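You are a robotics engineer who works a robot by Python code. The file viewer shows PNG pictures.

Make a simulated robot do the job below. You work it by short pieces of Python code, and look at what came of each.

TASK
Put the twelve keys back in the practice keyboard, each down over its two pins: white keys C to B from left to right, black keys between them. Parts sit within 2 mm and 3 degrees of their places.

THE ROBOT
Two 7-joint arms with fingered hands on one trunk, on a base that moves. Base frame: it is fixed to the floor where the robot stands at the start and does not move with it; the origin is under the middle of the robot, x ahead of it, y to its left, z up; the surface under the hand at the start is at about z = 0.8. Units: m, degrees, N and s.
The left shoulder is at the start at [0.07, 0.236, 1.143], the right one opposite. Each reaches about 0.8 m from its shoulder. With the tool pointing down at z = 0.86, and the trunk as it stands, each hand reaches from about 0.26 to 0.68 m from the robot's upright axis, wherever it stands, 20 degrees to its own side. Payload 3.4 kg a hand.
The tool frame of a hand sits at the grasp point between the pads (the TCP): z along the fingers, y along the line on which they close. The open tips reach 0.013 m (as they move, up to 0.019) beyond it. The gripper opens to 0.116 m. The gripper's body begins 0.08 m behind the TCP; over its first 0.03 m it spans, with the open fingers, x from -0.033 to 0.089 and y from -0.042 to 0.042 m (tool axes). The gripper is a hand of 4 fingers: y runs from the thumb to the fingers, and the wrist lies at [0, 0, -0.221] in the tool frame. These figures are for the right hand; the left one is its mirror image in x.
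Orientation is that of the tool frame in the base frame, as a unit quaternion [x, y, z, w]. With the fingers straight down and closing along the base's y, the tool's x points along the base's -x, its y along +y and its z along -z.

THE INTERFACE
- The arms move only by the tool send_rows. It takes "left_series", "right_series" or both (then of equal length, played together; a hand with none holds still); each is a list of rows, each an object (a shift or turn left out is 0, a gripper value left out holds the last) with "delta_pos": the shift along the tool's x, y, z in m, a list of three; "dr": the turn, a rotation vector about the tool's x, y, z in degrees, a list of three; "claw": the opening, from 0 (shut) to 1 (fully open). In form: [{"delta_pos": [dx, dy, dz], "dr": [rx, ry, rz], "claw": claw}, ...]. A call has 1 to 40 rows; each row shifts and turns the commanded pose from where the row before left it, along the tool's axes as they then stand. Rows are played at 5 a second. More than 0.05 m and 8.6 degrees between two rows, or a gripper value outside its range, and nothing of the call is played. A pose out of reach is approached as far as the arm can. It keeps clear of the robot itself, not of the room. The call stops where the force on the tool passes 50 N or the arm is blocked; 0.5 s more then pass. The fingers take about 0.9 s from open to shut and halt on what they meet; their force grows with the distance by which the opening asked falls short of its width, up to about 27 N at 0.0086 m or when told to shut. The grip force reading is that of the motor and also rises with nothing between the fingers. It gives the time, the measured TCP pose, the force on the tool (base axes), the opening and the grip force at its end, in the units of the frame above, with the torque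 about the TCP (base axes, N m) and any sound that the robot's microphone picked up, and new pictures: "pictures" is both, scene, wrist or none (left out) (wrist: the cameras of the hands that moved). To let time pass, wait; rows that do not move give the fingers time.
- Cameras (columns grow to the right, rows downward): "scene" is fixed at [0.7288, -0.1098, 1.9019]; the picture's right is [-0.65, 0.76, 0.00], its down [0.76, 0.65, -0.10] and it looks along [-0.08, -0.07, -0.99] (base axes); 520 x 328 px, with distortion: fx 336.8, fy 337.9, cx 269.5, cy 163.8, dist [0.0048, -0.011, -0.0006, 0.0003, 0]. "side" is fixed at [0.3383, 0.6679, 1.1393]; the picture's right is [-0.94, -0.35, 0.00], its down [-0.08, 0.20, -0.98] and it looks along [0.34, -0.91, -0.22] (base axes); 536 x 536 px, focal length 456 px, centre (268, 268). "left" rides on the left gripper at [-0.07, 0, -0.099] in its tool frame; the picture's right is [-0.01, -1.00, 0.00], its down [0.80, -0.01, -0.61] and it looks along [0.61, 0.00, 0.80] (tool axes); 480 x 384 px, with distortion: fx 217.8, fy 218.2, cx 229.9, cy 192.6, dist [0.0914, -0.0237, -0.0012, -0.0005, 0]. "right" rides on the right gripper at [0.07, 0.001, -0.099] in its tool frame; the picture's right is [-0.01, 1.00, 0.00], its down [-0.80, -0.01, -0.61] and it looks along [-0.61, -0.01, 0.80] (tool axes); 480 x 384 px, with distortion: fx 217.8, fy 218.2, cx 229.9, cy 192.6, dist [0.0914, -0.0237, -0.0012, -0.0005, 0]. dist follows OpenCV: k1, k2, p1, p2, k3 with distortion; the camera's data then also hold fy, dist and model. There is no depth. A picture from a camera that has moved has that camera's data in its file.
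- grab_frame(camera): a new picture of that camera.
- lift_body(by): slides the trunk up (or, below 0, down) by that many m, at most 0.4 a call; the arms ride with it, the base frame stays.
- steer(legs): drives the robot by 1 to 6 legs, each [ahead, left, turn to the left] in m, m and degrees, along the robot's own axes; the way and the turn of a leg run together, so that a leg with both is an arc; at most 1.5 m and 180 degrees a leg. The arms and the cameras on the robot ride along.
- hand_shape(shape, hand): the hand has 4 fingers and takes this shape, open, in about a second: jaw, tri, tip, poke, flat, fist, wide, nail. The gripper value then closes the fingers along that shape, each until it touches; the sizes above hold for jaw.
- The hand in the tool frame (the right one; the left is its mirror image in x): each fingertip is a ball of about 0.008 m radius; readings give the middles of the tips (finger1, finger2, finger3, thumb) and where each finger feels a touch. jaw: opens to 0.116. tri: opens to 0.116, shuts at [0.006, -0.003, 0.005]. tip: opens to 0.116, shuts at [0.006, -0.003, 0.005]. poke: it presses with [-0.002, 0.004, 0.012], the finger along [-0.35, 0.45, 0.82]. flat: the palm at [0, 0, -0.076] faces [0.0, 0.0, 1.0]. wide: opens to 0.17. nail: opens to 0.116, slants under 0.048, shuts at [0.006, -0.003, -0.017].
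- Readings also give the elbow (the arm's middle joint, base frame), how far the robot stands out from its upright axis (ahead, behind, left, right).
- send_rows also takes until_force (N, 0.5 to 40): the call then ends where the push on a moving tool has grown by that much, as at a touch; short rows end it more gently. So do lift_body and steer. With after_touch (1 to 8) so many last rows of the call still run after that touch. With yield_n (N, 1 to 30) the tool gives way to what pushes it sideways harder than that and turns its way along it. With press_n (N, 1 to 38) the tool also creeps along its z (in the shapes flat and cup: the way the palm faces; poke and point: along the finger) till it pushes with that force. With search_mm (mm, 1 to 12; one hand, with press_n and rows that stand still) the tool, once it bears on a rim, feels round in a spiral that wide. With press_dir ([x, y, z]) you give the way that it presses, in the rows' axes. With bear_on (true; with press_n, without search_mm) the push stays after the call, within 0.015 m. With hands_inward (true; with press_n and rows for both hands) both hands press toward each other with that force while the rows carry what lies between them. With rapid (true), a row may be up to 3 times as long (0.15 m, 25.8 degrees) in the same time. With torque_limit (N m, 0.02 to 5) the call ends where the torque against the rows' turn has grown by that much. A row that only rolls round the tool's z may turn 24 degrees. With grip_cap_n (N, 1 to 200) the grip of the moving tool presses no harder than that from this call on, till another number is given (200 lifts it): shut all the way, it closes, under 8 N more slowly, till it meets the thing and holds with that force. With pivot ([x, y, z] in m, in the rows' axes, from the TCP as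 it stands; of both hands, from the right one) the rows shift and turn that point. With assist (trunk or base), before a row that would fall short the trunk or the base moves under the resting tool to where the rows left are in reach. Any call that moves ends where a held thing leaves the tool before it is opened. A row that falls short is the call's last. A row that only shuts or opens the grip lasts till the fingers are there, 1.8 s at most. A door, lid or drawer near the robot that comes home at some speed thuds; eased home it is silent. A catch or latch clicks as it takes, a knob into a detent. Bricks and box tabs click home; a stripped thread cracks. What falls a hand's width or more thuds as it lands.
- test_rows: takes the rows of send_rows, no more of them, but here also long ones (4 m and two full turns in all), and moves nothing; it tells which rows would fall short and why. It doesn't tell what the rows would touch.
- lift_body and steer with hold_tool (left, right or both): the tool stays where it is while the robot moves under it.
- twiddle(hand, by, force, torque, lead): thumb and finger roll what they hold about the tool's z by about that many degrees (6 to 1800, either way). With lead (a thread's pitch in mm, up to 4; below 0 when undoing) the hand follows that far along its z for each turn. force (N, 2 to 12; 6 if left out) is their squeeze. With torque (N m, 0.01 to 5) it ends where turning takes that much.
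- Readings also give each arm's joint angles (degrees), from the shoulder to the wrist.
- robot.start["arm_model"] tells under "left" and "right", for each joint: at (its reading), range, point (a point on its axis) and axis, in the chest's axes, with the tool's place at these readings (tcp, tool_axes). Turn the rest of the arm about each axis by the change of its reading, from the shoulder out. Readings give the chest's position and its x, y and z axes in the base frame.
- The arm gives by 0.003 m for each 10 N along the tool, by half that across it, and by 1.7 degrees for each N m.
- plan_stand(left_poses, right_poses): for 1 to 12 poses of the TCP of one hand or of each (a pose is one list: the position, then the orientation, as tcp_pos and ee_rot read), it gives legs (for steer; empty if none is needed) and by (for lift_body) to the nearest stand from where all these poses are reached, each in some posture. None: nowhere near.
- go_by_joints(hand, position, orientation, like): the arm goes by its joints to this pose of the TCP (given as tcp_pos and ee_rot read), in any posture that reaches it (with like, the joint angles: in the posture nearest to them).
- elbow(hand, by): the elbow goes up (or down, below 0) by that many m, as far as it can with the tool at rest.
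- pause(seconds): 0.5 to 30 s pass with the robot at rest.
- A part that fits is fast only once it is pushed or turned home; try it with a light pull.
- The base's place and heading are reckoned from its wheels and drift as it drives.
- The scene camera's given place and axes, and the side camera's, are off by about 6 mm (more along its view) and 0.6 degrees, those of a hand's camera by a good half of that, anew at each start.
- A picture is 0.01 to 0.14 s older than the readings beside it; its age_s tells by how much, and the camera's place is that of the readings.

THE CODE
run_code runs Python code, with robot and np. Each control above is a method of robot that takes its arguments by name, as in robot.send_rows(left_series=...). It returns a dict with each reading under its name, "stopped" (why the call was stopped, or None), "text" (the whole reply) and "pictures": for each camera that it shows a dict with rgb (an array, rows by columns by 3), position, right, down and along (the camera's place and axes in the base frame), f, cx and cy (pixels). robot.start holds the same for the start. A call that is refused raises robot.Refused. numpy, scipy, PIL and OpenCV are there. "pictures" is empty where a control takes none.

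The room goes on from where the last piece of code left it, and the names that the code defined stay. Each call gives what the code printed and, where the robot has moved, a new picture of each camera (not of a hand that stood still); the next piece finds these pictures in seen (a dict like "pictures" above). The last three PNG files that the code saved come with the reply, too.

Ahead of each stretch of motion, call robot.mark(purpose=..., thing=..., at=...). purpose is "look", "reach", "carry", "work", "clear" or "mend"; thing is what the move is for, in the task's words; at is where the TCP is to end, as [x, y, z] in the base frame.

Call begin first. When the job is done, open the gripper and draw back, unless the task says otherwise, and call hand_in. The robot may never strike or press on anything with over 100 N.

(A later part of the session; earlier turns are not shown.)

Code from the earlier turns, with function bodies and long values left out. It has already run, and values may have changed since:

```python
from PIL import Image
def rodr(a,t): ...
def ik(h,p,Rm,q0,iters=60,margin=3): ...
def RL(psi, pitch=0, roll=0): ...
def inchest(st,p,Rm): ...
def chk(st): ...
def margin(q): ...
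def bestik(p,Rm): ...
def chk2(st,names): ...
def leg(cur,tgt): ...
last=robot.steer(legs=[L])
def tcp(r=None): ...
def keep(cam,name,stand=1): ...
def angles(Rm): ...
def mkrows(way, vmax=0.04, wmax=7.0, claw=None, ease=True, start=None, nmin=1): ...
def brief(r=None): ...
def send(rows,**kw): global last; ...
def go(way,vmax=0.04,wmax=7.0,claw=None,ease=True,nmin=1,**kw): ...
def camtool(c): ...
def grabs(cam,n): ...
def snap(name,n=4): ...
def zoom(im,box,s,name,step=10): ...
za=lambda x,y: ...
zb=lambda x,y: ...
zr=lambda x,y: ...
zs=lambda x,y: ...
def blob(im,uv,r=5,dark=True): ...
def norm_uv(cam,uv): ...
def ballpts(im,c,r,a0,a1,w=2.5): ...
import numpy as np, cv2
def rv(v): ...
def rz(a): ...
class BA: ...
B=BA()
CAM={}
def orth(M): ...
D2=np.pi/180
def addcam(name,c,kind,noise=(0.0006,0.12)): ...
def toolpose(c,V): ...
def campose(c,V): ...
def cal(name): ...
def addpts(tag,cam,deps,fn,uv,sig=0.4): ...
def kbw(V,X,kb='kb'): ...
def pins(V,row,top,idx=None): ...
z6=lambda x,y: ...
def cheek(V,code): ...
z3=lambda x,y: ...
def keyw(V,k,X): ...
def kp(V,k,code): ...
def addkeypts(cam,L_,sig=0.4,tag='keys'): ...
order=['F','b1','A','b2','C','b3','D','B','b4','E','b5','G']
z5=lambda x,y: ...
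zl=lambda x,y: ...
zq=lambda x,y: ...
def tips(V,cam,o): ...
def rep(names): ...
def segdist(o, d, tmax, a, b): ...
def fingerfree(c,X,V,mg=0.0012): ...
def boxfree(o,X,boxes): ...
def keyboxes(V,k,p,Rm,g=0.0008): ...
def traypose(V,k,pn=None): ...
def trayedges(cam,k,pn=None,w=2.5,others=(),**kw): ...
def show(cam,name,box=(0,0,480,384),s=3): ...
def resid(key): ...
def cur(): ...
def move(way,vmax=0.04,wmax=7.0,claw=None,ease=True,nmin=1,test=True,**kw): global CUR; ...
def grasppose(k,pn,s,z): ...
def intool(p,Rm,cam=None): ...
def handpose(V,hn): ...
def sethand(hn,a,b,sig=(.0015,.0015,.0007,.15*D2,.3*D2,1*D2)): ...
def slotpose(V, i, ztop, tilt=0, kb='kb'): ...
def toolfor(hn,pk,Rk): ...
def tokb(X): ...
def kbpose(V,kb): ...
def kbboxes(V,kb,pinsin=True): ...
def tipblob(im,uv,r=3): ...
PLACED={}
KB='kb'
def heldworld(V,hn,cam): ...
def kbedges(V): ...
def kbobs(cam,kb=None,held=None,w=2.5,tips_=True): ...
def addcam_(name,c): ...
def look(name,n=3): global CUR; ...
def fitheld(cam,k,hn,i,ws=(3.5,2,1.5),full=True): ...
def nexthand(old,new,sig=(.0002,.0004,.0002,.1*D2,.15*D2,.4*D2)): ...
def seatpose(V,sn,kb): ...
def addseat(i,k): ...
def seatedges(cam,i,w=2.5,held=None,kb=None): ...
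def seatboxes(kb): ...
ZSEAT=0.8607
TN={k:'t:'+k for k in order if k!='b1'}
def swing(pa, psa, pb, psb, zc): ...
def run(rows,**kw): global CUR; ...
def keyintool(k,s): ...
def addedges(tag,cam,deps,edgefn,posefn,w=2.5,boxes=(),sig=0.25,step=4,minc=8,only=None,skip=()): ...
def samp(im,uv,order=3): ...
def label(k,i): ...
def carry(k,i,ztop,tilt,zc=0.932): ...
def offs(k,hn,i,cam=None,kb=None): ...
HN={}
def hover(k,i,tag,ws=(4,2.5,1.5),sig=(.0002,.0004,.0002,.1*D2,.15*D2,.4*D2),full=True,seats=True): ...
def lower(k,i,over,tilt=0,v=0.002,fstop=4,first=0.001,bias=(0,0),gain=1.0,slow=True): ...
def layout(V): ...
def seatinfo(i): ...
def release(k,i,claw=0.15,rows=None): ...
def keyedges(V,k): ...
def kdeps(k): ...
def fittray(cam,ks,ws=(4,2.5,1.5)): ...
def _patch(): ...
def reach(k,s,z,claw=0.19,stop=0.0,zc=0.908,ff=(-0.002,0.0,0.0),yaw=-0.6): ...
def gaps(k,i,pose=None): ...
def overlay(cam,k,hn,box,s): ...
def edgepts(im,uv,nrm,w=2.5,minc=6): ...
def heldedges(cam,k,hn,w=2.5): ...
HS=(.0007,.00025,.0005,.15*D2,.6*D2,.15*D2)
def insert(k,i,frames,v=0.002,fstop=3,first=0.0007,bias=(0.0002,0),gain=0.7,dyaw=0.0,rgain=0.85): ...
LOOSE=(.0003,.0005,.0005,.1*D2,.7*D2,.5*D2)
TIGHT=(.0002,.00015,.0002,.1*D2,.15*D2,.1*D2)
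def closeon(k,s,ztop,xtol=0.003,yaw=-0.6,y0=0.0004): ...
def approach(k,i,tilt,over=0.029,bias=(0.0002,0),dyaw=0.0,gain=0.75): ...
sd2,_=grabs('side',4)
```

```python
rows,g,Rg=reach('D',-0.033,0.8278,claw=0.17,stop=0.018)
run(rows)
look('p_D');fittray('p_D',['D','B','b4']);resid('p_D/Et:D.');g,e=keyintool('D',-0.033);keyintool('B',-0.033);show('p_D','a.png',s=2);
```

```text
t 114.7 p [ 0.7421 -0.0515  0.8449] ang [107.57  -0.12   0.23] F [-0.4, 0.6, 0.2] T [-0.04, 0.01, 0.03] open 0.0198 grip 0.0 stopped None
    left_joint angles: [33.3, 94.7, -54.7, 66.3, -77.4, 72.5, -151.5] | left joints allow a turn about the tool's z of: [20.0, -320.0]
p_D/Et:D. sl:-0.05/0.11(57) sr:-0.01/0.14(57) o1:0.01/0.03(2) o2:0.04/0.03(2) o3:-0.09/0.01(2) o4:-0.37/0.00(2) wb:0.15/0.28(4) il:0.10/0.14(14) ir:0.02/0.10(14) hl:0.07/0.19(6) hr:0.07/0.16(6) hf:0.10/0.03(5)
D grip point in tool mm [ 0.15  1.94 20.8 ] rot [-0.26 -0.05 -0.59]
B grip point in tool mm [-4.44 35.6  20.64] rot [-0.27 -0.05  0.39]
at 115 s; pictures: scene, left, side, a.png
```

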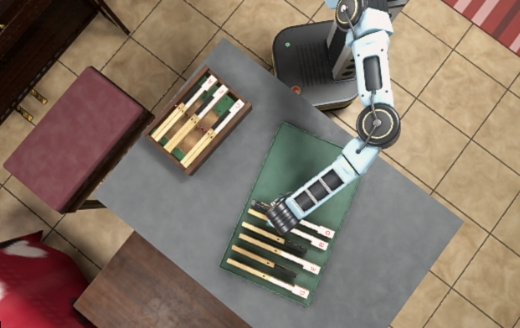

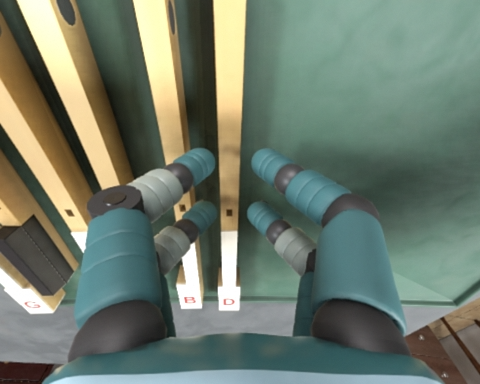

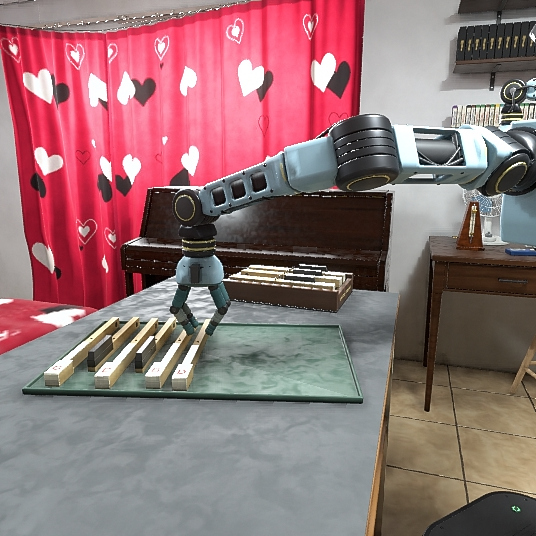

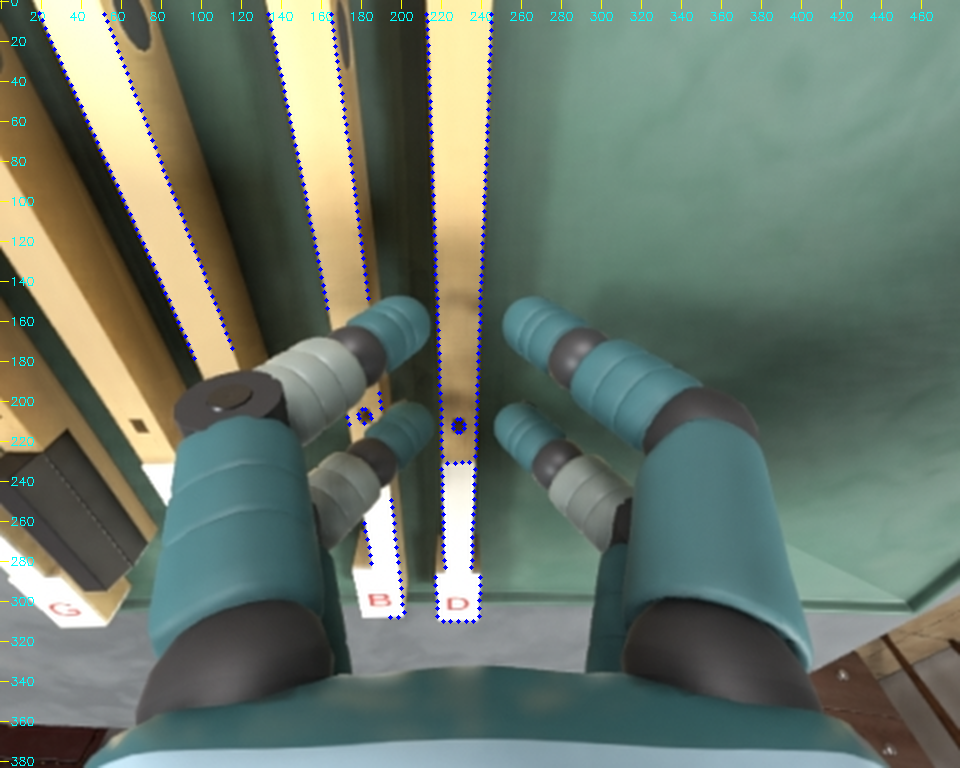

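```python
def closeon(k,s,ztop,xtol=0.003,yaw=-0.6,y0=0.0004,rows=None):
    if rows is None:
        g,e=keyintool(k,s)
        dx=g[0]-np.clip(g[0],-xtol,xtol)
        rows=[{'delta_pos':[dx,0.8*(g[1]-y0),0.85*(g[2]-ztop)],'dr':[0,0,0.8*(e[2]-yaw)]},{'claw':0.0}]
    run(rows,grip_cap_n=14)
    cam='c_'+k;look(cam);old=TN[k];new=old+'@c';B.par(new,B.val[old].copy(),[.002,.002,.03]);TN[k]=new
    near=[o for o in TN if abs(order.index(o)-order.index(k))<=2 and o!=k]
    for w in (4,2.5,1.5):
        for o in near+[k]: trayedges(cam,o,TN[o],w=w,others=[TN[q][2:] for q in near+[k] if q!=o],skip=('kl','kr'))
        B.solve(free=['v:'+cam,new],iters=5)
    resid(cam+'/E'+new+'.');keyintool(k,s)
    for o in near:
        if cam+'/E'+TN[o]+'.' in B.fac: resid(cam+'/E'+TN[o]+'.')
    sethand('h:'+k,*intool(*traypose(B.val,k,new)),sig=HS);del TN[k]
    assert len(last.get('left_touch',[]))==4
d=0.0208-0.0027
closeon('D',-0.033,0.0025,rows=[{'delta_pos':[0,0,d*u]} for u in(.3,.3,.25,.15)]+[{'delta_pos':[0,0,0]},{'delta_pos':[0,0.0009,0],'claw':0.12},{'claw':0.0}])
assert 0<B.val['h:D'][2]+0.001<0.0052
carry('D',2,0.909,4.5,zc=0.934)
hover('D',2,'h1');gaps('D',2);resid('h1_D/H.');resid('h1_D/Hs.');
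```

```text
t 116.6 p [ 0.7419 -0.0517  0.827 ] ang [107.73  -0.12   0.23] F [0.3, 0.4, -0.1] T [0.06, 0.01, -0.01] open 0.0153 grip 13.6 stopped None
    left_touch: [[-0.0195, 0.0067, 0.0033], [0.019, 0.006, 0.0027], [0.0184, -0.0068, 0.0027], [-0.0193, -0.0068, 0.0033]] | left_joint angles: [32.3, 93.1, -55.6, 65.1, -77.3, 70.4, -151.8] | left joints allow a turn about the tool's z of: [20.0, -320.0]
c_D/Et:D@c. sl:0.03/0.18(55) sr:-0.01/0.31(54) o1:-0.06/0.04(2) o2:-0.06/0.09(2) o3:-0.24/0.01(2) o4:-0.28/0.01(2) wb:0.44/0.07(5) il:0.26/0.07(14) ir:-0.13/0.14(14) hl:0.02/0.26(6) hr:-0.10/0.20(6) hf:-0.05/0.03(6)
D grip point in tool mm [ 0.95 -0.45  2.93] rot [-0.17 -0.09  0.4 ]
c_D/Et:B. sl:-0.08/0.08(41) sr:0.13/0.11(40) ir:0.01/0.14(12) hr:-0.36/0.41(5) hf:-0.12/0.00(1)
c_D/Et:b4. sl:0.07/0.07(40) sr:-0.00/0.14(49)
h:D [ 0.034  -0.0002  0.003 ] [-0.174  -0.093   0.4037]
t 120.7 p [ 0.7378 -0.3931  0.9147] ang [179.66   4.24   0.1 ] F [0.6, -0.6, -0.7] T [0.01, -0.01, -0.03] open 0.015 grip 14.5 stopped None
    left_touch: [[-0.0198, 0.0057, 0.0028], [0.0191, 0.0063, 0.003], [0.0195, -0.0072, 0.0028], [-0.0188, -0.0067, 0.0029]] | left_joint angles: [58.1, 53.7, -43.0, 78.2, -116.3, 102.2, -37.4] | left joints allow a turn about the tool's z of: [130.0, -220.0]
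view shift mm [-0.27  0.18  0.08] [-0.01  0.02  0.17] hand [33.66 -0.17  2.95] [-0.2  -0.43  0.4 ]
balance hole-pin mm [-0.9   1.01] over seat 49.1 | front [-0.48  1.24] over front tip 32.8 | roll,tilt,yaw [-0.09  4.74 -0.13]
gaps (front,hole,tail,head) mm: ['C# [0.21, 0.29, 0.39]', 'C [-0.29]']
h1_D/H. o1:-0.03/0.03(2) o2:0.03/0.01(2) o3:0.01/0.01(2) o4:-0.17/0.03(2) wb:0.16/0.13(5) hf:-0.01/0.02(6)
h1_D/Hs. sl:0.09/0.39(12) sr:-0.03/0.16(45) il:0.05/0.06(14) ir:-0.06/0.15(14) hl:0.12/0.21(6) hr:-0.02/0.12(6)
at 121 s; pictures: scene, left, side
```

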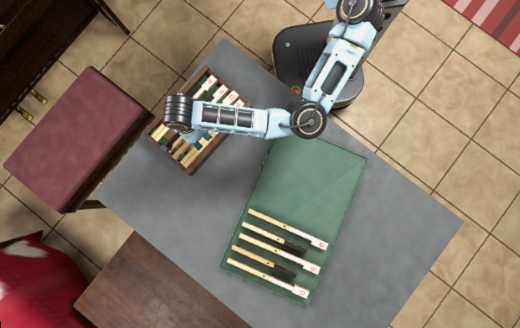

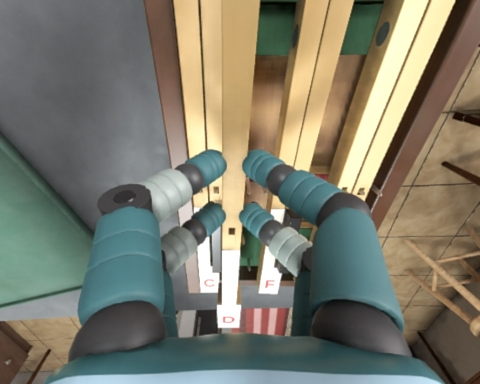

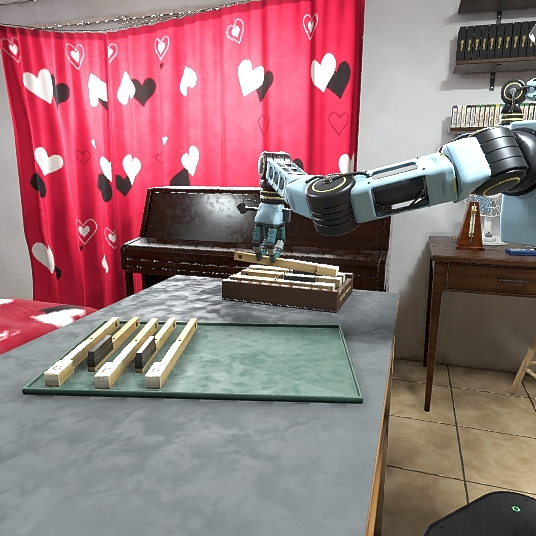

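```python
print(last['left_fingertips'])
Image.fromarray(np.hstack([zoom(CAM[n]['rgb'],(190,130,275,335),5,None,10) for n in('c_C','c_D','h1_D')])).save('a.png')
```

```text
[[-0.0189, 0.0119, 0.0026], [0.0192, 0.0113, 0.0028], [0.0184, -0.0121, 0.0037], [-0.0194, -0.0121, 0.0034]]
at 121 s; pictures: a.png
```

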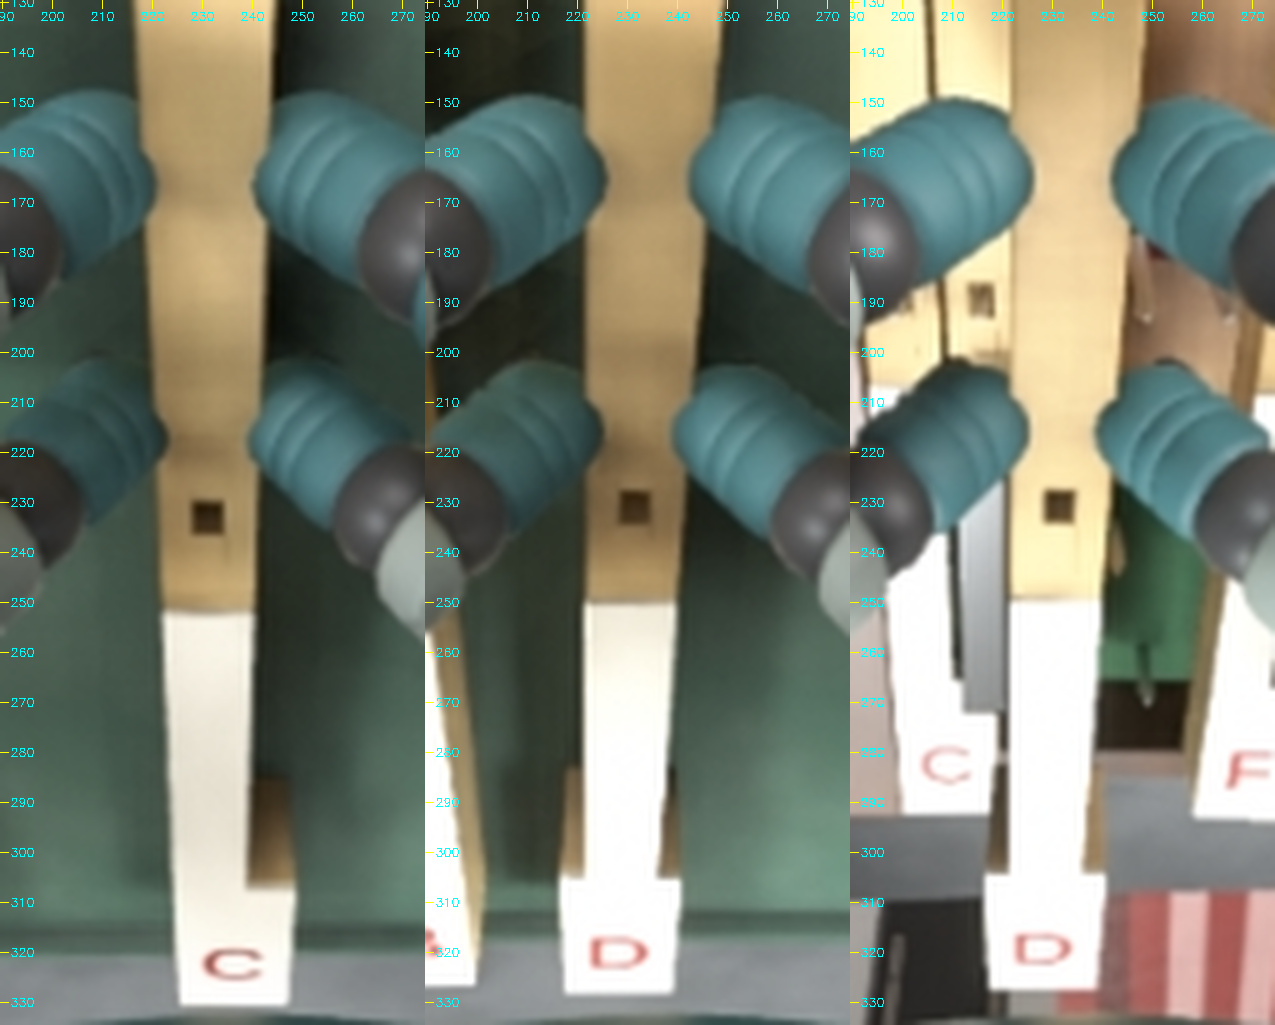

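```python
approach('D',2,4.7,over=0.034,bias=(0.0001,-0.0002),gain=0.75,dyaw=0.05);
```

```text
t 121.9 p [ 0.7393 -0.3934  0.899 ] ang [180.23   4.36   0.01] F [-0.3, 0.3, 0.0] T [0.0, -0.07, 0.0] open 0.015 grip 14.1 stopped None
    left_touch: [[-0.0191, 0.006, 0.0024], [0.0182, 0.0069, 0.0031], [0.019, -0.0071, 0.0033], [-0.0188, -0.0069, 0.0017]] | left_joint angles: [56.9, 53.2, -43.6, 77.2, -116.9, 100.2, -37.3] | left joints allow a turn about the tool's z of: [130.0, -220.0]
view shift mm [-0.11  0.42  1.05] [-0.08  0.01  0.12] hand [33.64 -0.16  2.93] [-0.21 -0.43  0.4 ]
balance hole-pin mm [ 0.71 -0.18] over seat 33.2 | front [ 1.12 -1.06] over front tip 17.1 | roll,tilt,yaw [-0.14  4.67  0.4 ]
gaps (front,hole,tail,head) mm: ['C# [2.22, 1.47, 0.47]', 'C [2.16]']
at 122 s; pictures: scene, left, side
```

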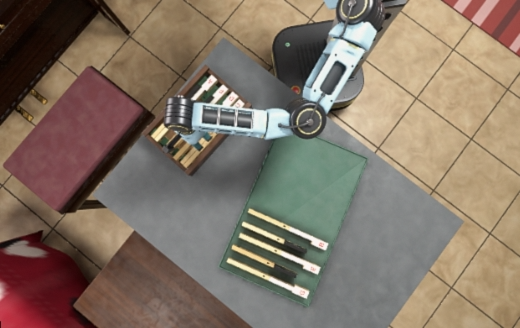

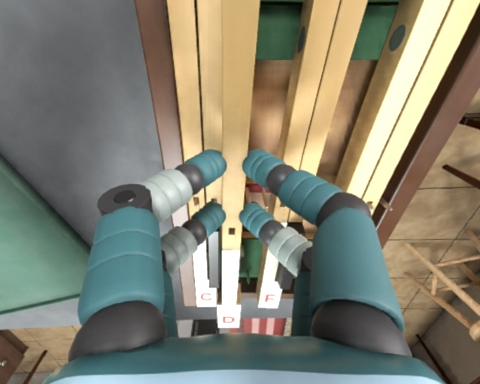

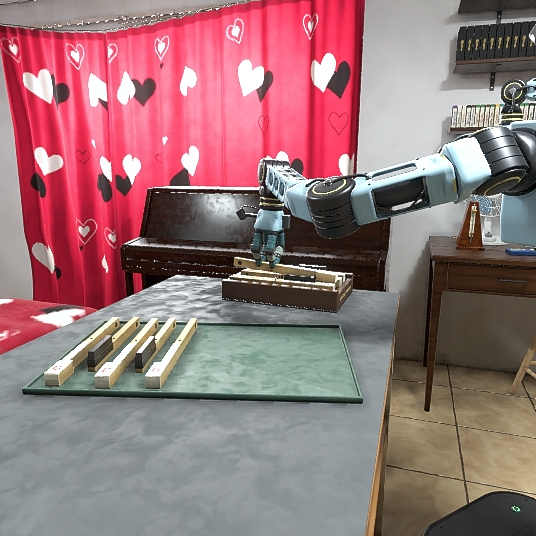

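```python
insert('D',2,[(0.0185,4.7)],bias=(0.0001,-0.0001),gain=0.6,rgain=0.8,v=0.0025)
a,f,o=hover('D',2,'h3',sig=(.0002,.0003,.0002,.1*D2,.2*D2,.25*D2),full=False);gaps('D',2)
```

```text
t 123.9 p [ 0.7378 -0.3942  0.8847] ang [179.79   4.7    0.45] F [-0.1, 0.0, -0.1] T [0.03, 0.0, -0.01] open 0.015 grip 13.8 stopped None
    left_touch: [[-0.0189, 0.0063, 0.0034], [0.0187, 0.0067, 0.0035], [0.019, -0.0068, 0.004], [-0.0189, -0.0077, 0.0027]] | left_joint angles: [55.0, 53.7, -43.9, 77.7, -116.9, 97.9, -37.5] | left joints allow a turn about the tool's z of: [130.0, -230.0]
view shift mm [-0.76  0.25 -0.58] [-0.   -0.01  0.15] hand [33.6  -0.15  2.9 ] [-0.22 -0.44  0.38]
balance hole-pin mm [-0.07  0.11] over seat 18.8 | front [0.39 0.2 ] over front tip 2.1 | roll,tilt,yaw [ 0.2   4.98 -0.07]
gaps (front,hole,tail,head) mm: ['C# [1.19, 1.17, 1.15]', 'C [0.67]']
at 124 s; pictures: scene, left, side
```

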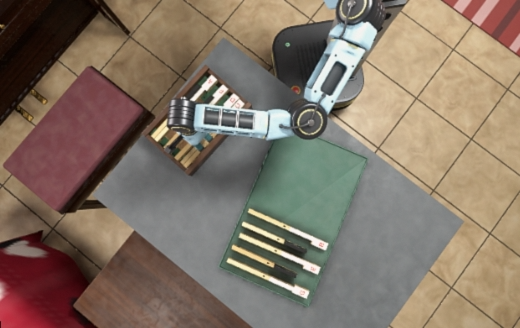

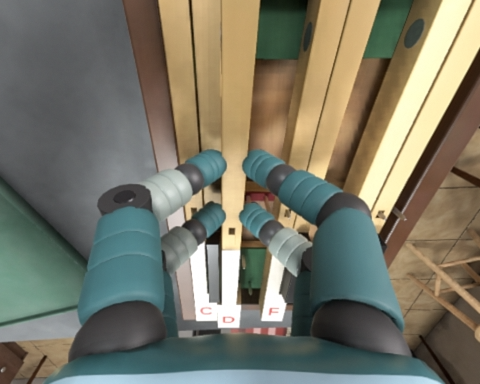

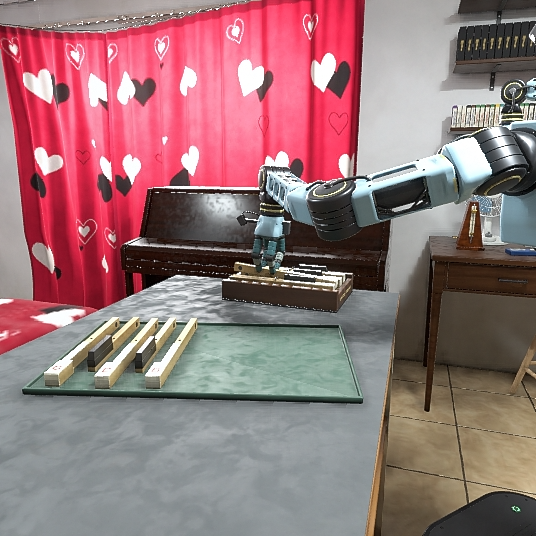

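```python
def straight(dz,v=0.002,fstop=3):
    _,R0_=cur();n=max(1,int(np.ceil(dz/v-0.2)))
    return run([{'delta_pos':R0_.T@[0,0,-dz/n]} for j in range(n)],until_force=fstop)
straight(cur()[0][2]-0.8778)
a,f,o=hover('D',2,'h4',sig=LOOSE,full=False)
if o<0.0145 and np.abs(f).max()<0.0015:
    release('D',2,claw=0.15);zoom(CAM['r_D']['rgb'],(160,150,310,335),5,'a.png')
```

```text
t 126.1 p [ 0.7364 -0.3933  0.8783] ang [179.9    4.7    0.45] F [-0.7, -1.2, 0.0] T [0.0, -0.02, 0.02] open 0.015 grip 14.6 stopped None
    left_touch: [[-0.0191, 0.0061, 0.0026], [0.0189, 0.0059, 0.0024], [0.0184, -0.007, 0.0031], [-0.0189, -0.0063, 0.0031]] | left_joint angles: [54.2, 53.7, -44.0, 77.4, -117.0, 96.8, -37.6] | left joints allow a turn about the tool's z of: [130.0, -230.0]
view shift mm [-0.41  0.07 -0.33] [0.   0.03 0.24] hand [33.61 -0.51  3.01] [-0.23 -0.39  0.24]
balance hole-pin mm [0.11 0.24] over seat 11.4 | front [ 0.57 -0.11] over front tip -5.4 | roll,tilt,yaw [0.21 4.97 0.14]
t 126.7 p [ 0.7366 -0.393   0.8786] ang [179.79   4.59   0.45] F [-0.9, -0.9, -0.8] T [0.03, 0.04, 0.01] open 0.0166 grip 0.1 stopped None
    left_mean force: [-0.53, -0.67, -0.3] | left_touch: [[-0.0193, 0.006, 0.004], [0.0187, 0.0063, 0.003], [0.0192, -0.0063, 0.0042], [-0.0187, -0.0062, 0.0039]] | left_joint angles: [54.3, 53.7, -44.1, 77.3, -117.0, 96.9, -37.7] | left joints allow a turn about the tool's z of: [130.0, -230.0]
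r_D/S2. sl:0.02/0.32(60) sr:-0.01/0.15(55) o1:0.27/0.01(2) o2:0.06/0.01(2) o3:0.13/0.01(2) o4:0.08/0.01(2) wb:-0.74/0.66(5) il:0.12/0.14(14) ir:-0.13/0.15(14) hl:-0.07/0.61(4) hr:-0.06/0.20(6) hf:-0.01/0.16(6)
D  hole x,y,z mm [-2.61  0.31  9.81] front y -0.76 roll,tilt,yaw [0.15 4.44 0.46]
at 127 s; pictures: scene, left, side, a.png
```

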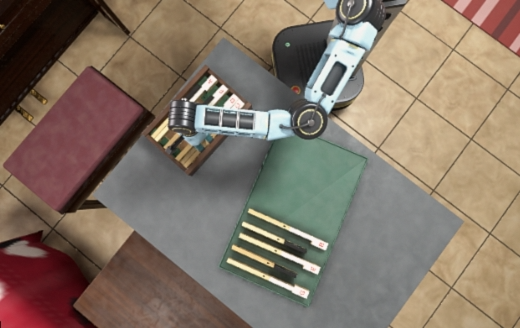

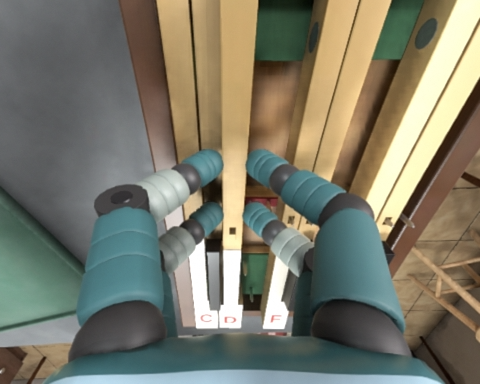

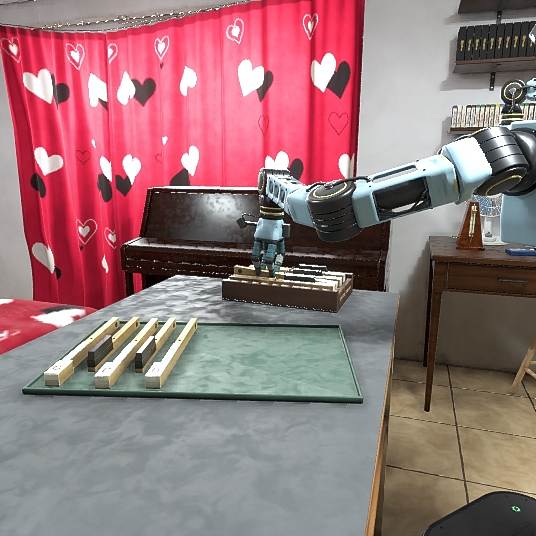

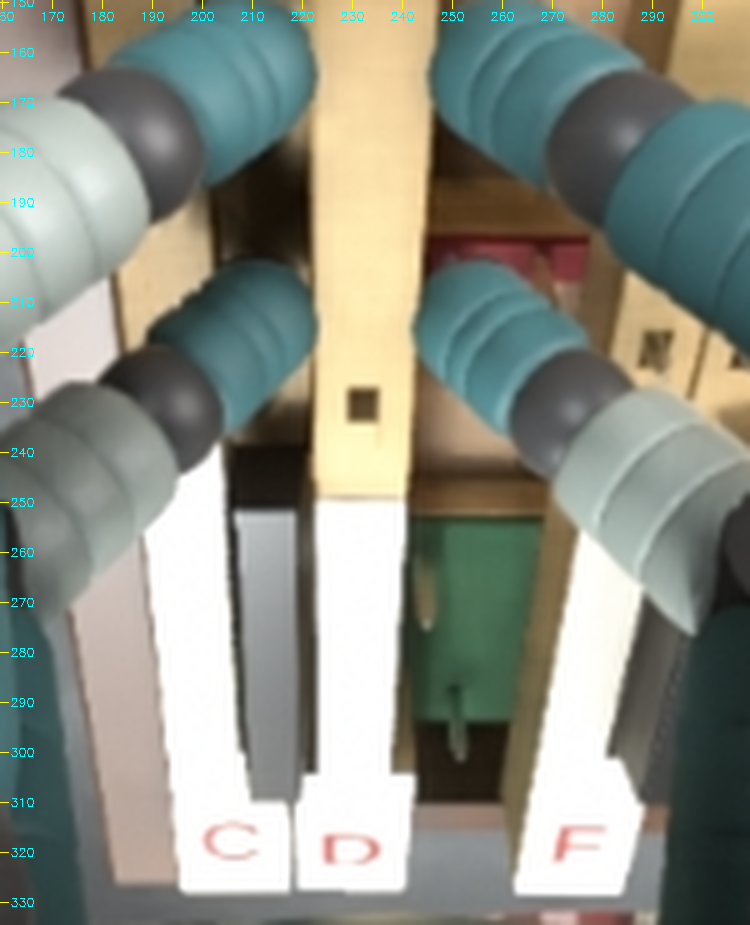

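```python
def unseat(k,i):
    B.drop('r_'+k+'/');PLACED.pop(i,None)
unseat('D',2)
release('D',2,claw=0.21);zoom(CAM['r_D']['rgb'],(160,150,310,335),5,'a.png');print(last['left_fingertips'])
```

```text
t 127.8 p [ 0.7367 -0.3931  0.8787] ang [179.79   4.7    0.45] F [-0.4, -0.1, -0.1] T [-0.02, 0.03, 0.03] open 0.0239 grip 0.0 stopped None
    left_mean force: [-0.07, 0.19, -0.2] | left_joint angles: [54.3, 53.7, -44.1, 77.3, -117.0, 96.9, -37.7] | left joints allow a turn about the tool's z of: [130.0, -230.0]
r_D/S2. sl:0.22/0.60(59) sr:-0.04/0.17(59) o1:-0.13/0.00(2) o2:-0.20/0.08(2) o3:0.12/0.01(2) wb:-0.35/0.27(4) il:-0.31/0.11(16) ir:0.05/0.14(16) hl:1.21/0.64(4) hr:0.24/0.17(7) hf:0.05/0.10(6)
D  hole x,y,z mm [3.26 0.16 3.29] front y -0.69 roll,tilt,yaw [-0.26  0.89  0.42]
[[-0.0188, 0.0201, 0.0039], [0.0189, 0.0193, 0.0041], [0.0185, -0.0191, 0.0045], [-0.019, -0.0203, 0.0051]]
at 128 s; pictures: scene, left, side, a.png
```

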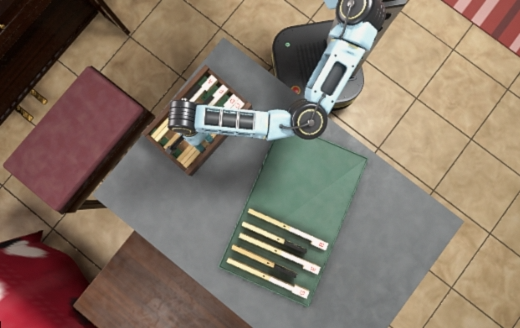

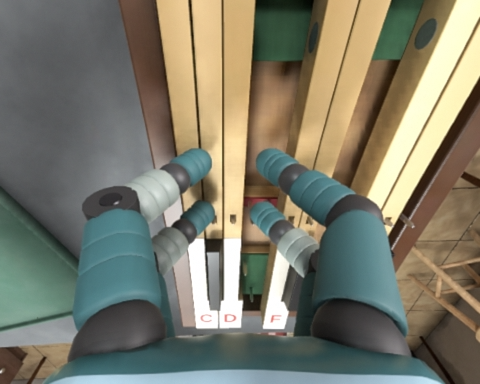

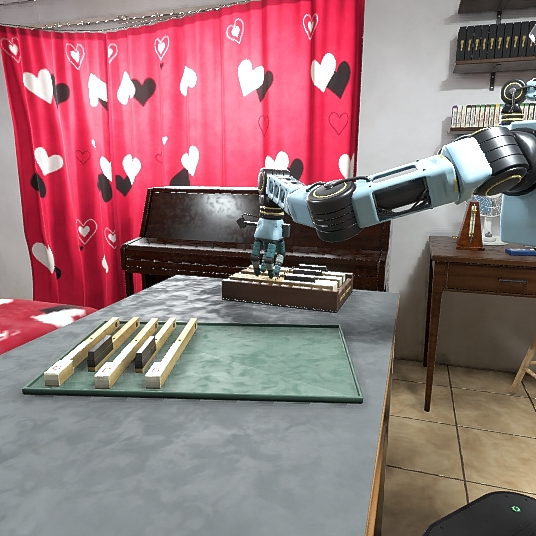

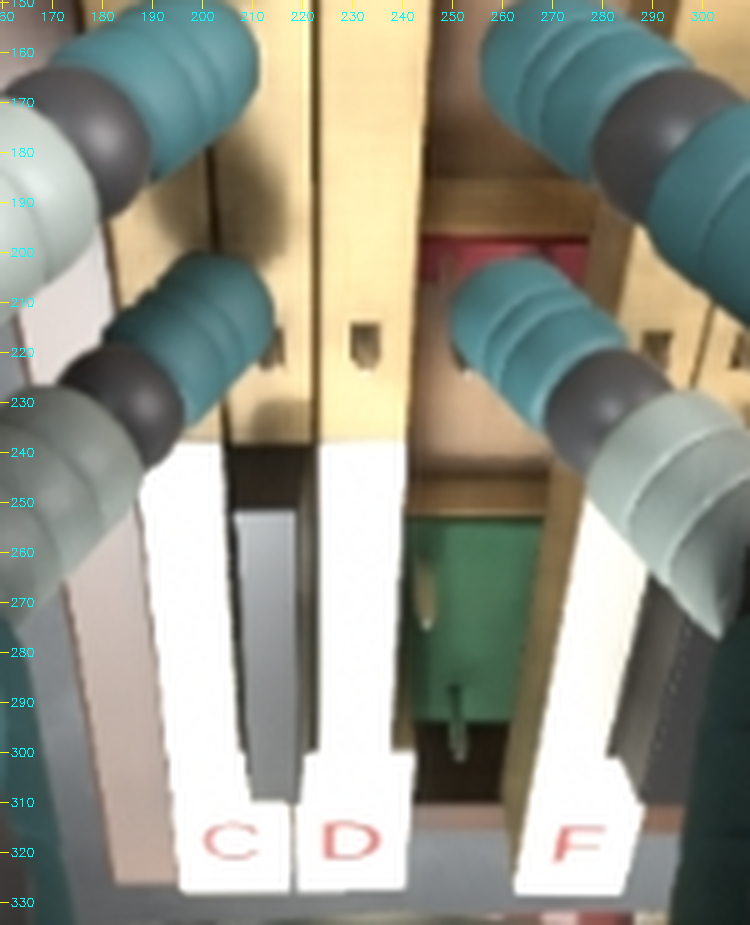

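```python
def seatedges(cam,i,w=2.5,held=None,kb=None):
    kb=kb or KB;k=PLACED[i];sn='s:%d'%i;V=B.val
    occ=[b for j,kk in PLACED.items() if j!=i for b in keyboxes(V,kk,*seatpose(V,'s:%d'%j,kb),g=0.0003)]
    if held: occ+=keyboxes(V,held[0],*heldworld(V,held[1],cam),g=0.0012)
    p,Z=kbpose(V,kb)
    for X in pins(V,'b',1): occ.append((p,Z,[X[0]-.002,X[1]-.002,0.85],[X[0]+.002,X[1]+.002,X[2]+.001]))
    sb='sb:%s:%d'%(cam,i)
    if sb not in V: B.par(sb,[0.0],0.0002)
    def ef(V):
        E=keyedges(V,k);b=V[sb][0]
        for n,s in(('sl',-1),('sr',1),('il',-1),('ir',1),('hl',-1),('hr',1)):
            if n in E: a,c=E[n];E[n]=([a[0],a[1]+s*b,a[2]],[c[0],c[1]+s*b,c[2]])
        return E
    return addedges('S%d.'%i,cam,kdeps(k)+[sn,kb,sb],ef,lambda V:seatpose(V,sn,kb),min(w,2.5),occ,sig=0.4,skip=('kl','kr'))
def addseat(i,k):
    sn='s:%d'%i;B.par(sn,[0,B.val['pinY'][i],ZSEAT-0.0003,0,-0.15*D2,0],[.0009,.001,.004,.5*D2,2*D2,1*D2]);PLACED[i]=k
def sfree(cam,L): return ['s:%d'%j for j in L]+['sb:%s:%d'%(cam,j) for j in L]
def fitseat(k,i,cam):
    addseat(i,k)
    for w in (3.5,2,1.2):
        kbobs(cam,w=max(w,1.5));L=list(PLACED) if w<3 else [i]
        for j in L: seatedges(cam,j,w)
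        B.solve(free=['v:'+cam]+sfree(cam,L),iters=4)
    resid(cam+'/S%d.'%i);seatinfo(i)
def release(k,i,claw=0.19,rows=None):
    p0,_=cur()
    robot.mark(purpose='clear',thing=label(k,i),at=[float(p0[0]),float(p0[1]),float(p0[2]+0.02)])
    run(rows or [{'claw':claw}])
    look('r_'+k);fitseat(k,i,'r_'+k)
def hover(k,i,tag,ws=(4,2.5,1.5),sig=TIGHT,full=True,seats=True):
    cam=tag+'_'+k;look(cam)
    if k not in HN: hn='h:'+k
    else: hn=tag+':'+k;nexthand(HN[k],hn,sig)
    HN[k]=hn
    for w in ws:
        kbobs(cam,held=(k,hn),w=w);heldedges(cam,k,hn,w=w)
        fr=['v:'+cam,hn,'eb:'+cam]
        if seats and w<4:
            for j in PLACED: seatedges(cam,j,min(w,1.2) if w<2 else w,held=(k,hn))
            fr+=sfree(cam,PLACED)
        B.solve(free=fr,iters=4)
    if full: B.solve(iters=2)
    print('view shift mm',np.round(B.val['v:'+cam][:3]*1e3,2),np.round(np.degrees(B.val['v:'+cam][3:]),2),'hand',np.round(B.val[hn][:3]*1e3,2),np.round(np.degrees(B.val[hn][3:]),2))
    return offs(k,hn,i,cam)
unseat('D',2);fitseat('D',2,'r_D')
for j in sorted(PLACED): seatinfo(j)
rows,g,Rg=reach('B',-0.033,0.8272,claw=0.195,ff=(0,0,0))
print(robot.test_rows(left_series=[{a:([float(x) for x in b] if a!='claw' else float(b)) for a,b in r.items()} for r in rows])['text'])
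```

```text
r_D/S2. sl:0.26/0.60(59) sr:-0.11/0.20(59) o1:-0.08/0.00(2) o2:-0.19/0.00(1) o3:-0.04/0.01(2) wb:-0.23/0.27(4) il:-0.37/0.09(16) ir:0.09/0.14(16) hl:0.48/0.69(4) hr:0.26/0.17(7) hf:0.08/0.09(6)
D  hole x,y,z mm [1.12 0.1  0.79] front y -0.72 roll,tilt,yaw [-0.2   0.31  0.4 ]
C  hole x,y,z mm [-0.16  0.02 -0.62] front y -0.04 roll,tilt,yaw [ 0.27 -0.02 -0.03]
C# hole x,y,z mm [-0.49 -0.01 -0.15] front y 0.42 roll,tilt,yaw [-0.99 -0.12 -0.06]
D  hole x,y,z mm [1.12 0.1  0.79] front y -0.72 roll,tilt,yaw [-0.2   0.31  0.4 ]
F  hole x,y,z mm [-0.28 -0.32 -0.11] front y -0.15 roll,tilt,yaw [ 0.01  0.21 -0.05]
F# hole x,y,z mm [-0.3  -0.34  0.14] front y -0.61 roll,tilt,yaw [0.12 0.19 0.16]
A  hole x,y,z mm [ 0.31  0.33 -0.22] front y -0.65 roll,tilt,yaw [1.15 0.21 0.29]
A# hole x,y,z mm [-0.14 -0.38 -0.1 ] front y -0.90 roll,tilt,yaw [ 1.02 -0.19  0.12]
every row is in reach
left fingertips at the last pose, as now bent (base frame): [[0.803, -0.057, 0.824], [0.791, -0.021, 0.824], [0.755, -0.032, 0.824], [0.764, -0.069, 0.823]]
at 128 s; pictures: scene, side
```

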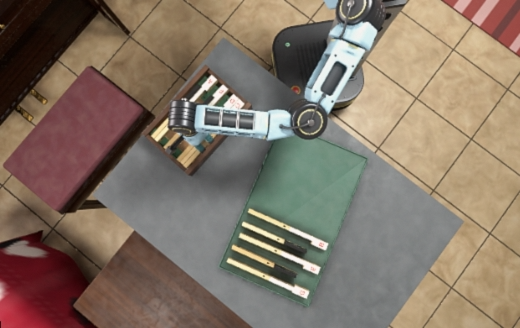

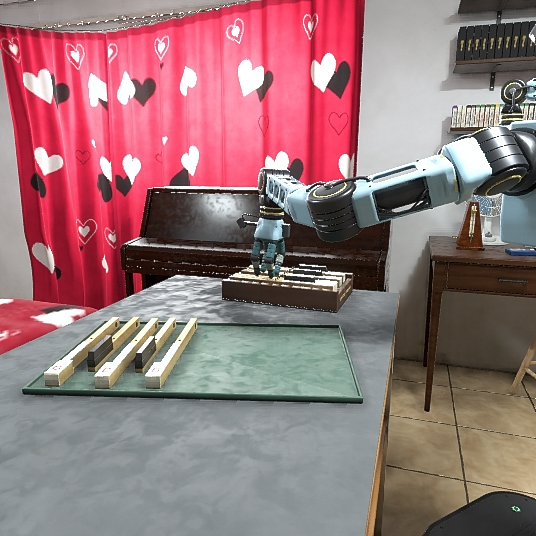

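```python
run(rows)
look('g_B');fittray('g_B',['B','b4','E']);resid('g_B/Et:B.');g,e=keyintool('B',-0.033);show('g_B','a.png',s=2);
```

```text
t 132.6 p [ 0.778  -0.0452  0.8271] ang [106.83  -0.09   0.07] F [0.3, 0.4, 0.6] T [0.0, 0.0, -0.03] open 0.0225 grip 0.0 stopped None
    left_joint angles: [37.2, 80.2, -44.4, 46.8, -91.2, 79.8, -160.0] | left joints allow a turn about the tool's z of: [10.0, -330.0]
g_B/Et:B. sl:-0.09/0.11(62) sr:0.05/0.12(62) o1:-0.07/0.02(2) o2:-0.04/0.10(2) o3:-0.38/0.00(2) o4:-0.45/0.01(2) wb:0.21/0.02(5) il:0.13/0.07(14) ir:-0.05/0.15(14) hl:0.01/0.17(6) hr:-0.10/0.12(6) hf:0.02/0.03(6)
B grip point in tool mm [ 0.99 -1.11  2.69] rot [-0.06 -0.04 -0.47]
at 133 s; pictures: scene, left, side, a.png
```

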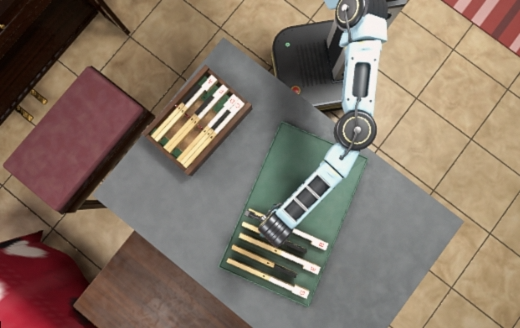

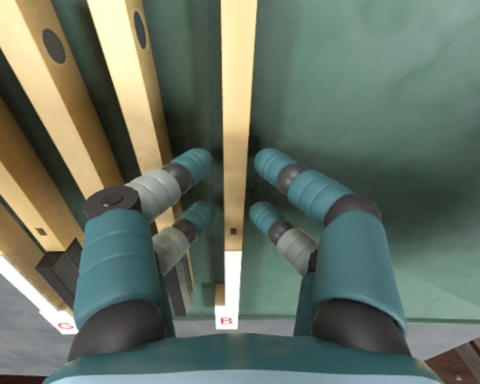

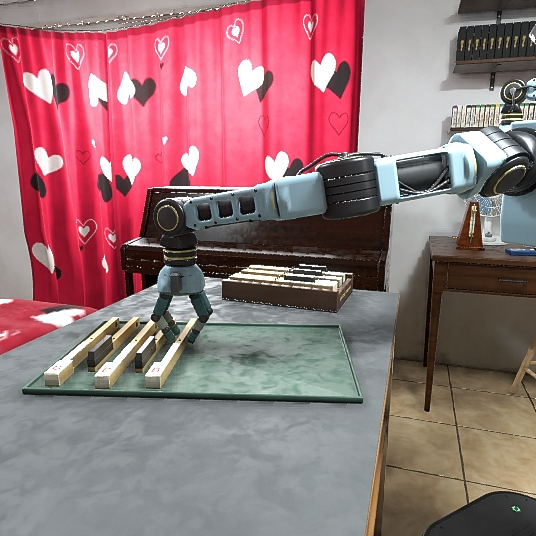

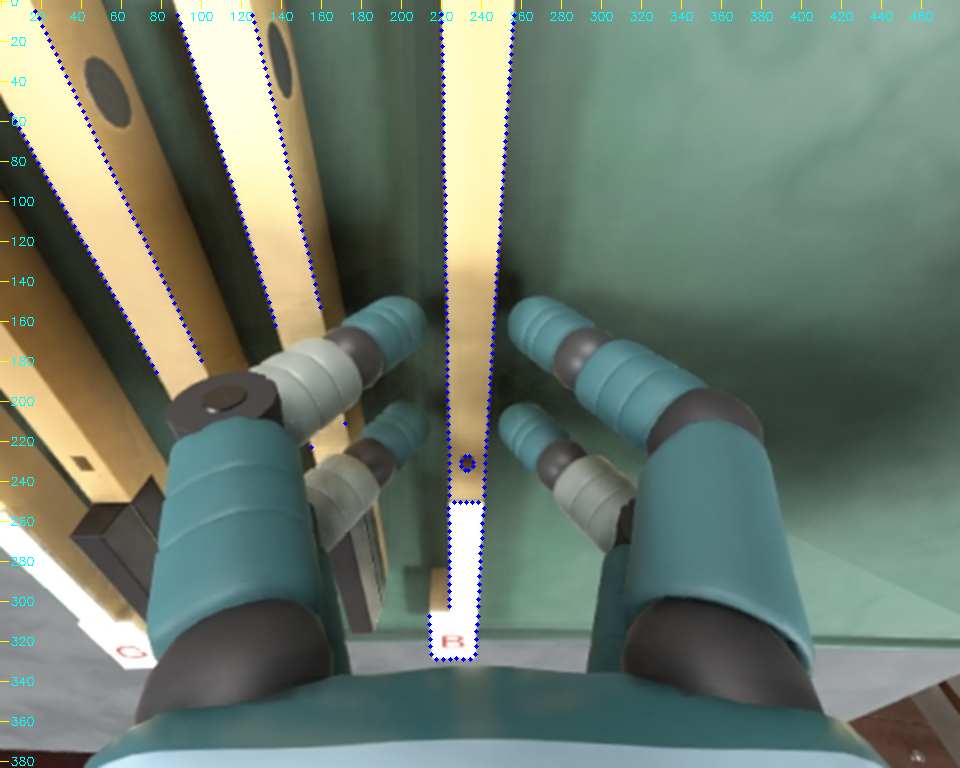

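```python
closeon('B',-0.033,0.002,xtol=0.0015)
assert -0.001<B.val['h:B'][2]<0.004
carry('B',11,0.909,4.5,zc=0.934)
hover('B',11,'h1');gaps('B',11);resid('h1_B/H.');resid('h1_B/Hs.');show('h1_B','a.png',s=2);
```

```text
B grip point in tool mm [ 0.99 -1.11  2.69] rot [-0.06 -0.04 -0.47]
t 134.0 p [ 0.7767 -0.0474  0.828 ] ang [106.26  -0.11   0.23] F [0.5, 0.2, 0.1] T [-0.04, -0.03, 0.01] open 0.0085 grip 13.7 stopped None
    left_touch: [[-0.019, 0.0075, 0.0039], [0.0186, 0.0059, 0.0038], [0.019, -0.0066, 0.0036], [-0.0184, -0.0044, 0.0039]] | left_joint angles: [36.9, 80.5, -44.5, 47.4, -90.8, 79.6, -160.2] | left joints allow a turn about the tool's z of: [10.0, -330.0]
c_B/Et:B@c. sl:-0.07/0.15(48) sr:0.00/0.15(49) o1:0.18/0.02(2) o2:-0.17/0.02(2) o3:-0.71/0.01(2) o4:-0.60/0.01(2) wb:0.29/0.03(5) il:0.04/0.16(14) ir:-0.04/0.15(14) hl:-0.01/0.23(6) hr:0.10/0.14(6) hf:-0.04/0.06(6)
B grip point in tool mm [2.87 0.25 2.45] rot [-0.19 -0.15 -1.79]
c_B/Et:b4. sl:-0.04/0.09(44) sr:0.03/0.07(42)
c_B/Et:E. sl:0.02/0.06(37) sr:0.03/0.10(49)
h:B [ 0.0358 -0.0008  0.0025] [-0.1855 -0.1496 -1.7866]
t 139.2 p [ 0.7378 -0.5172  0.9125] ang [177.93   4.36  -0.08] F [-0.7, 0.8, -1.0] T [0.02, 0.01, -0.01] open 0.0089 grip 14.1 stopped None
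    left_touch: [[-0.0188, 0.0069, 0.0042], [0.0179, 0.0063, 0.0041], [0.0196, -0.0059, 0.0038], [-0.0191, -0.0046, 0.0037]] | left_joint angles: [70.5, 30.3, -49.3, 54.3, -125.7, 100.3, -38.9] | left joints allow a turn about the tool's z of: [130.0, -220.0]
view shift mm [-0.06  1.05 -0.76] [-0.15  0.01  0.19] hand [35.3  -0.71  2.5 ] [-0.17 -0.33 -1.6 ]
balance hole-pin mm [0.   0.69] over seat 47.1 | front [0.41 0.24] over front tip 30.8 | roll,tilt,yaw [0.05 4.78 0.18]
gaps (front,hole,tail,head) mm: ['A# [-0.08, -0.03, 0.03]', 'A [0.29]']
h1_B/H. o1:0.09/0.01(2) o2:0.05/0.02(2) o3:-0.05/0.01(2) o4:-0.29/0.01(2) wb:0.08/0.07(5) hf:-0.04/0.06(6)
h1_B/Hs. sl:-0.22/0.61(9) sr:-0.09/0.18(50) il:0.01/0.16(14) ir:-0.00/0.20(14) hl:0.28/0.23(6) hr:-0.06/0.07(6)
at 139 s; pictures: scene, left, side, a.png
```

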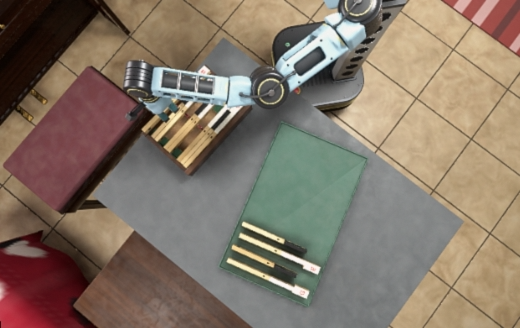

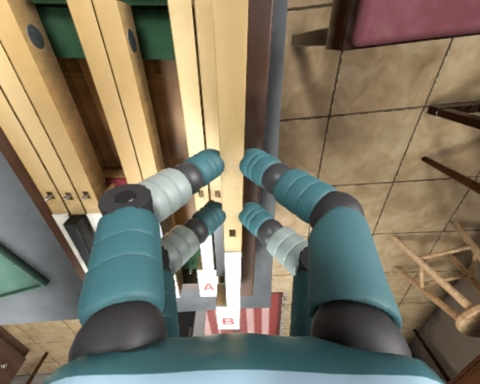

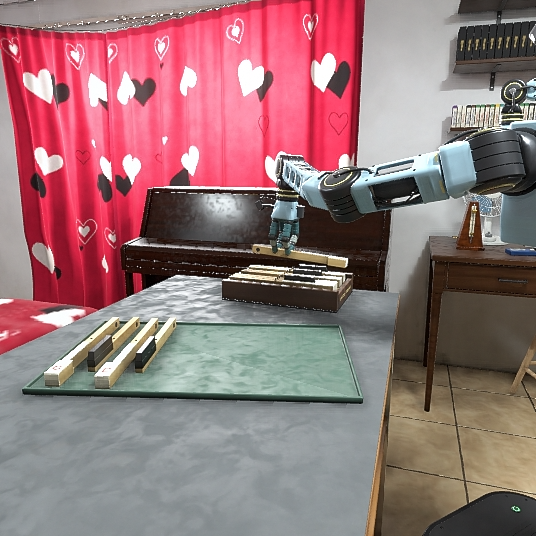

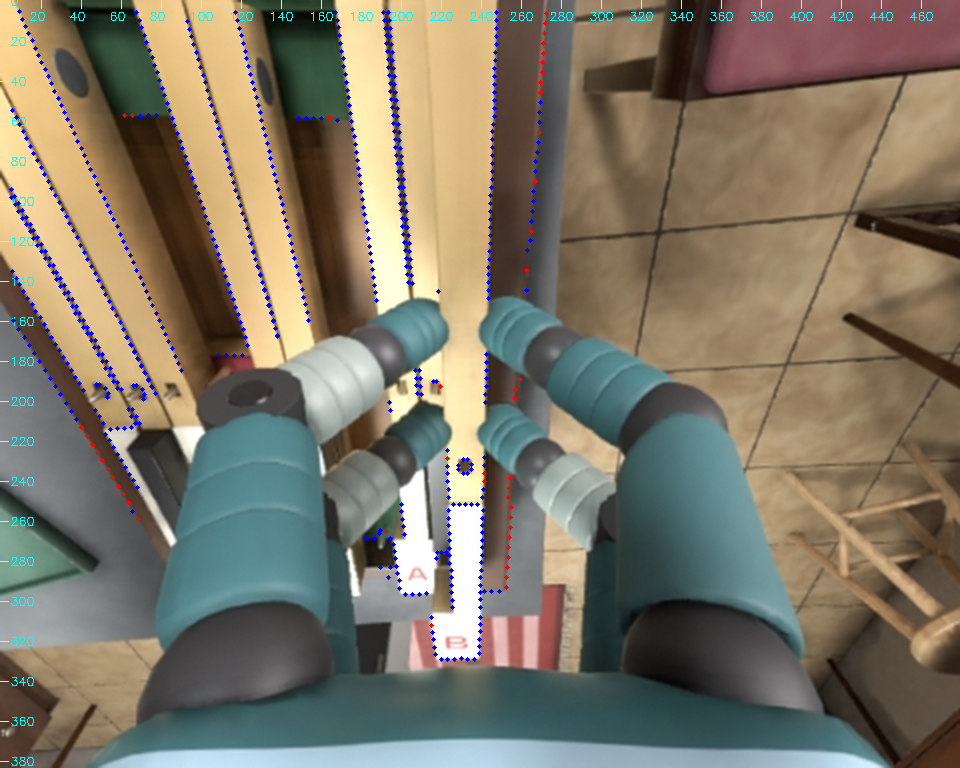

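```python
approach('B',11,4.8,over=0.034,bias=(0.0001,-0.0003),gain=0.7,dyaw=0.15);
```

```text
t 140.5 p [ 0.7386 -0.5169  0.8997] ang [177.93   4.36  -0.08] F [0.1, 0.6, -0.5] T [-0.03, -0.02, -0.01] open 0.0089 grip 14.5 stopped None
    left_touch: [[-0.0182, 0.0067, 0.0039], [0.0182, 0.0061, 0.004], [0.0185, -0.0063, 0.0039], [-0.0189, -0.0051, 0.0038]] | left_joint angles: [69.3, 30.4, -49.7, 54.0, -125.7, 98.7, -39.0] | left joints allow a turn about the tool's z of: [130.0, -220.0]
view shift mm [0.63 0.92 0.17] [-0.05 -0.11  0.17] hand [35.27 -0.72  2.49] [-0.16 -0.33 -1.6 ]
balance hole-pin mm [0.47 1.15] over seat 33.5 | front [0.89 0.74] over front tip 17.1 | roll,tilt,yaw [0.03 4.81 0.15]
gaps (front,hole,tail,head) mm: ['A# [-0.62, -0.5, -0.34]', 'A [-0.2]']
at 140 s; pictures: scene, left, side
```

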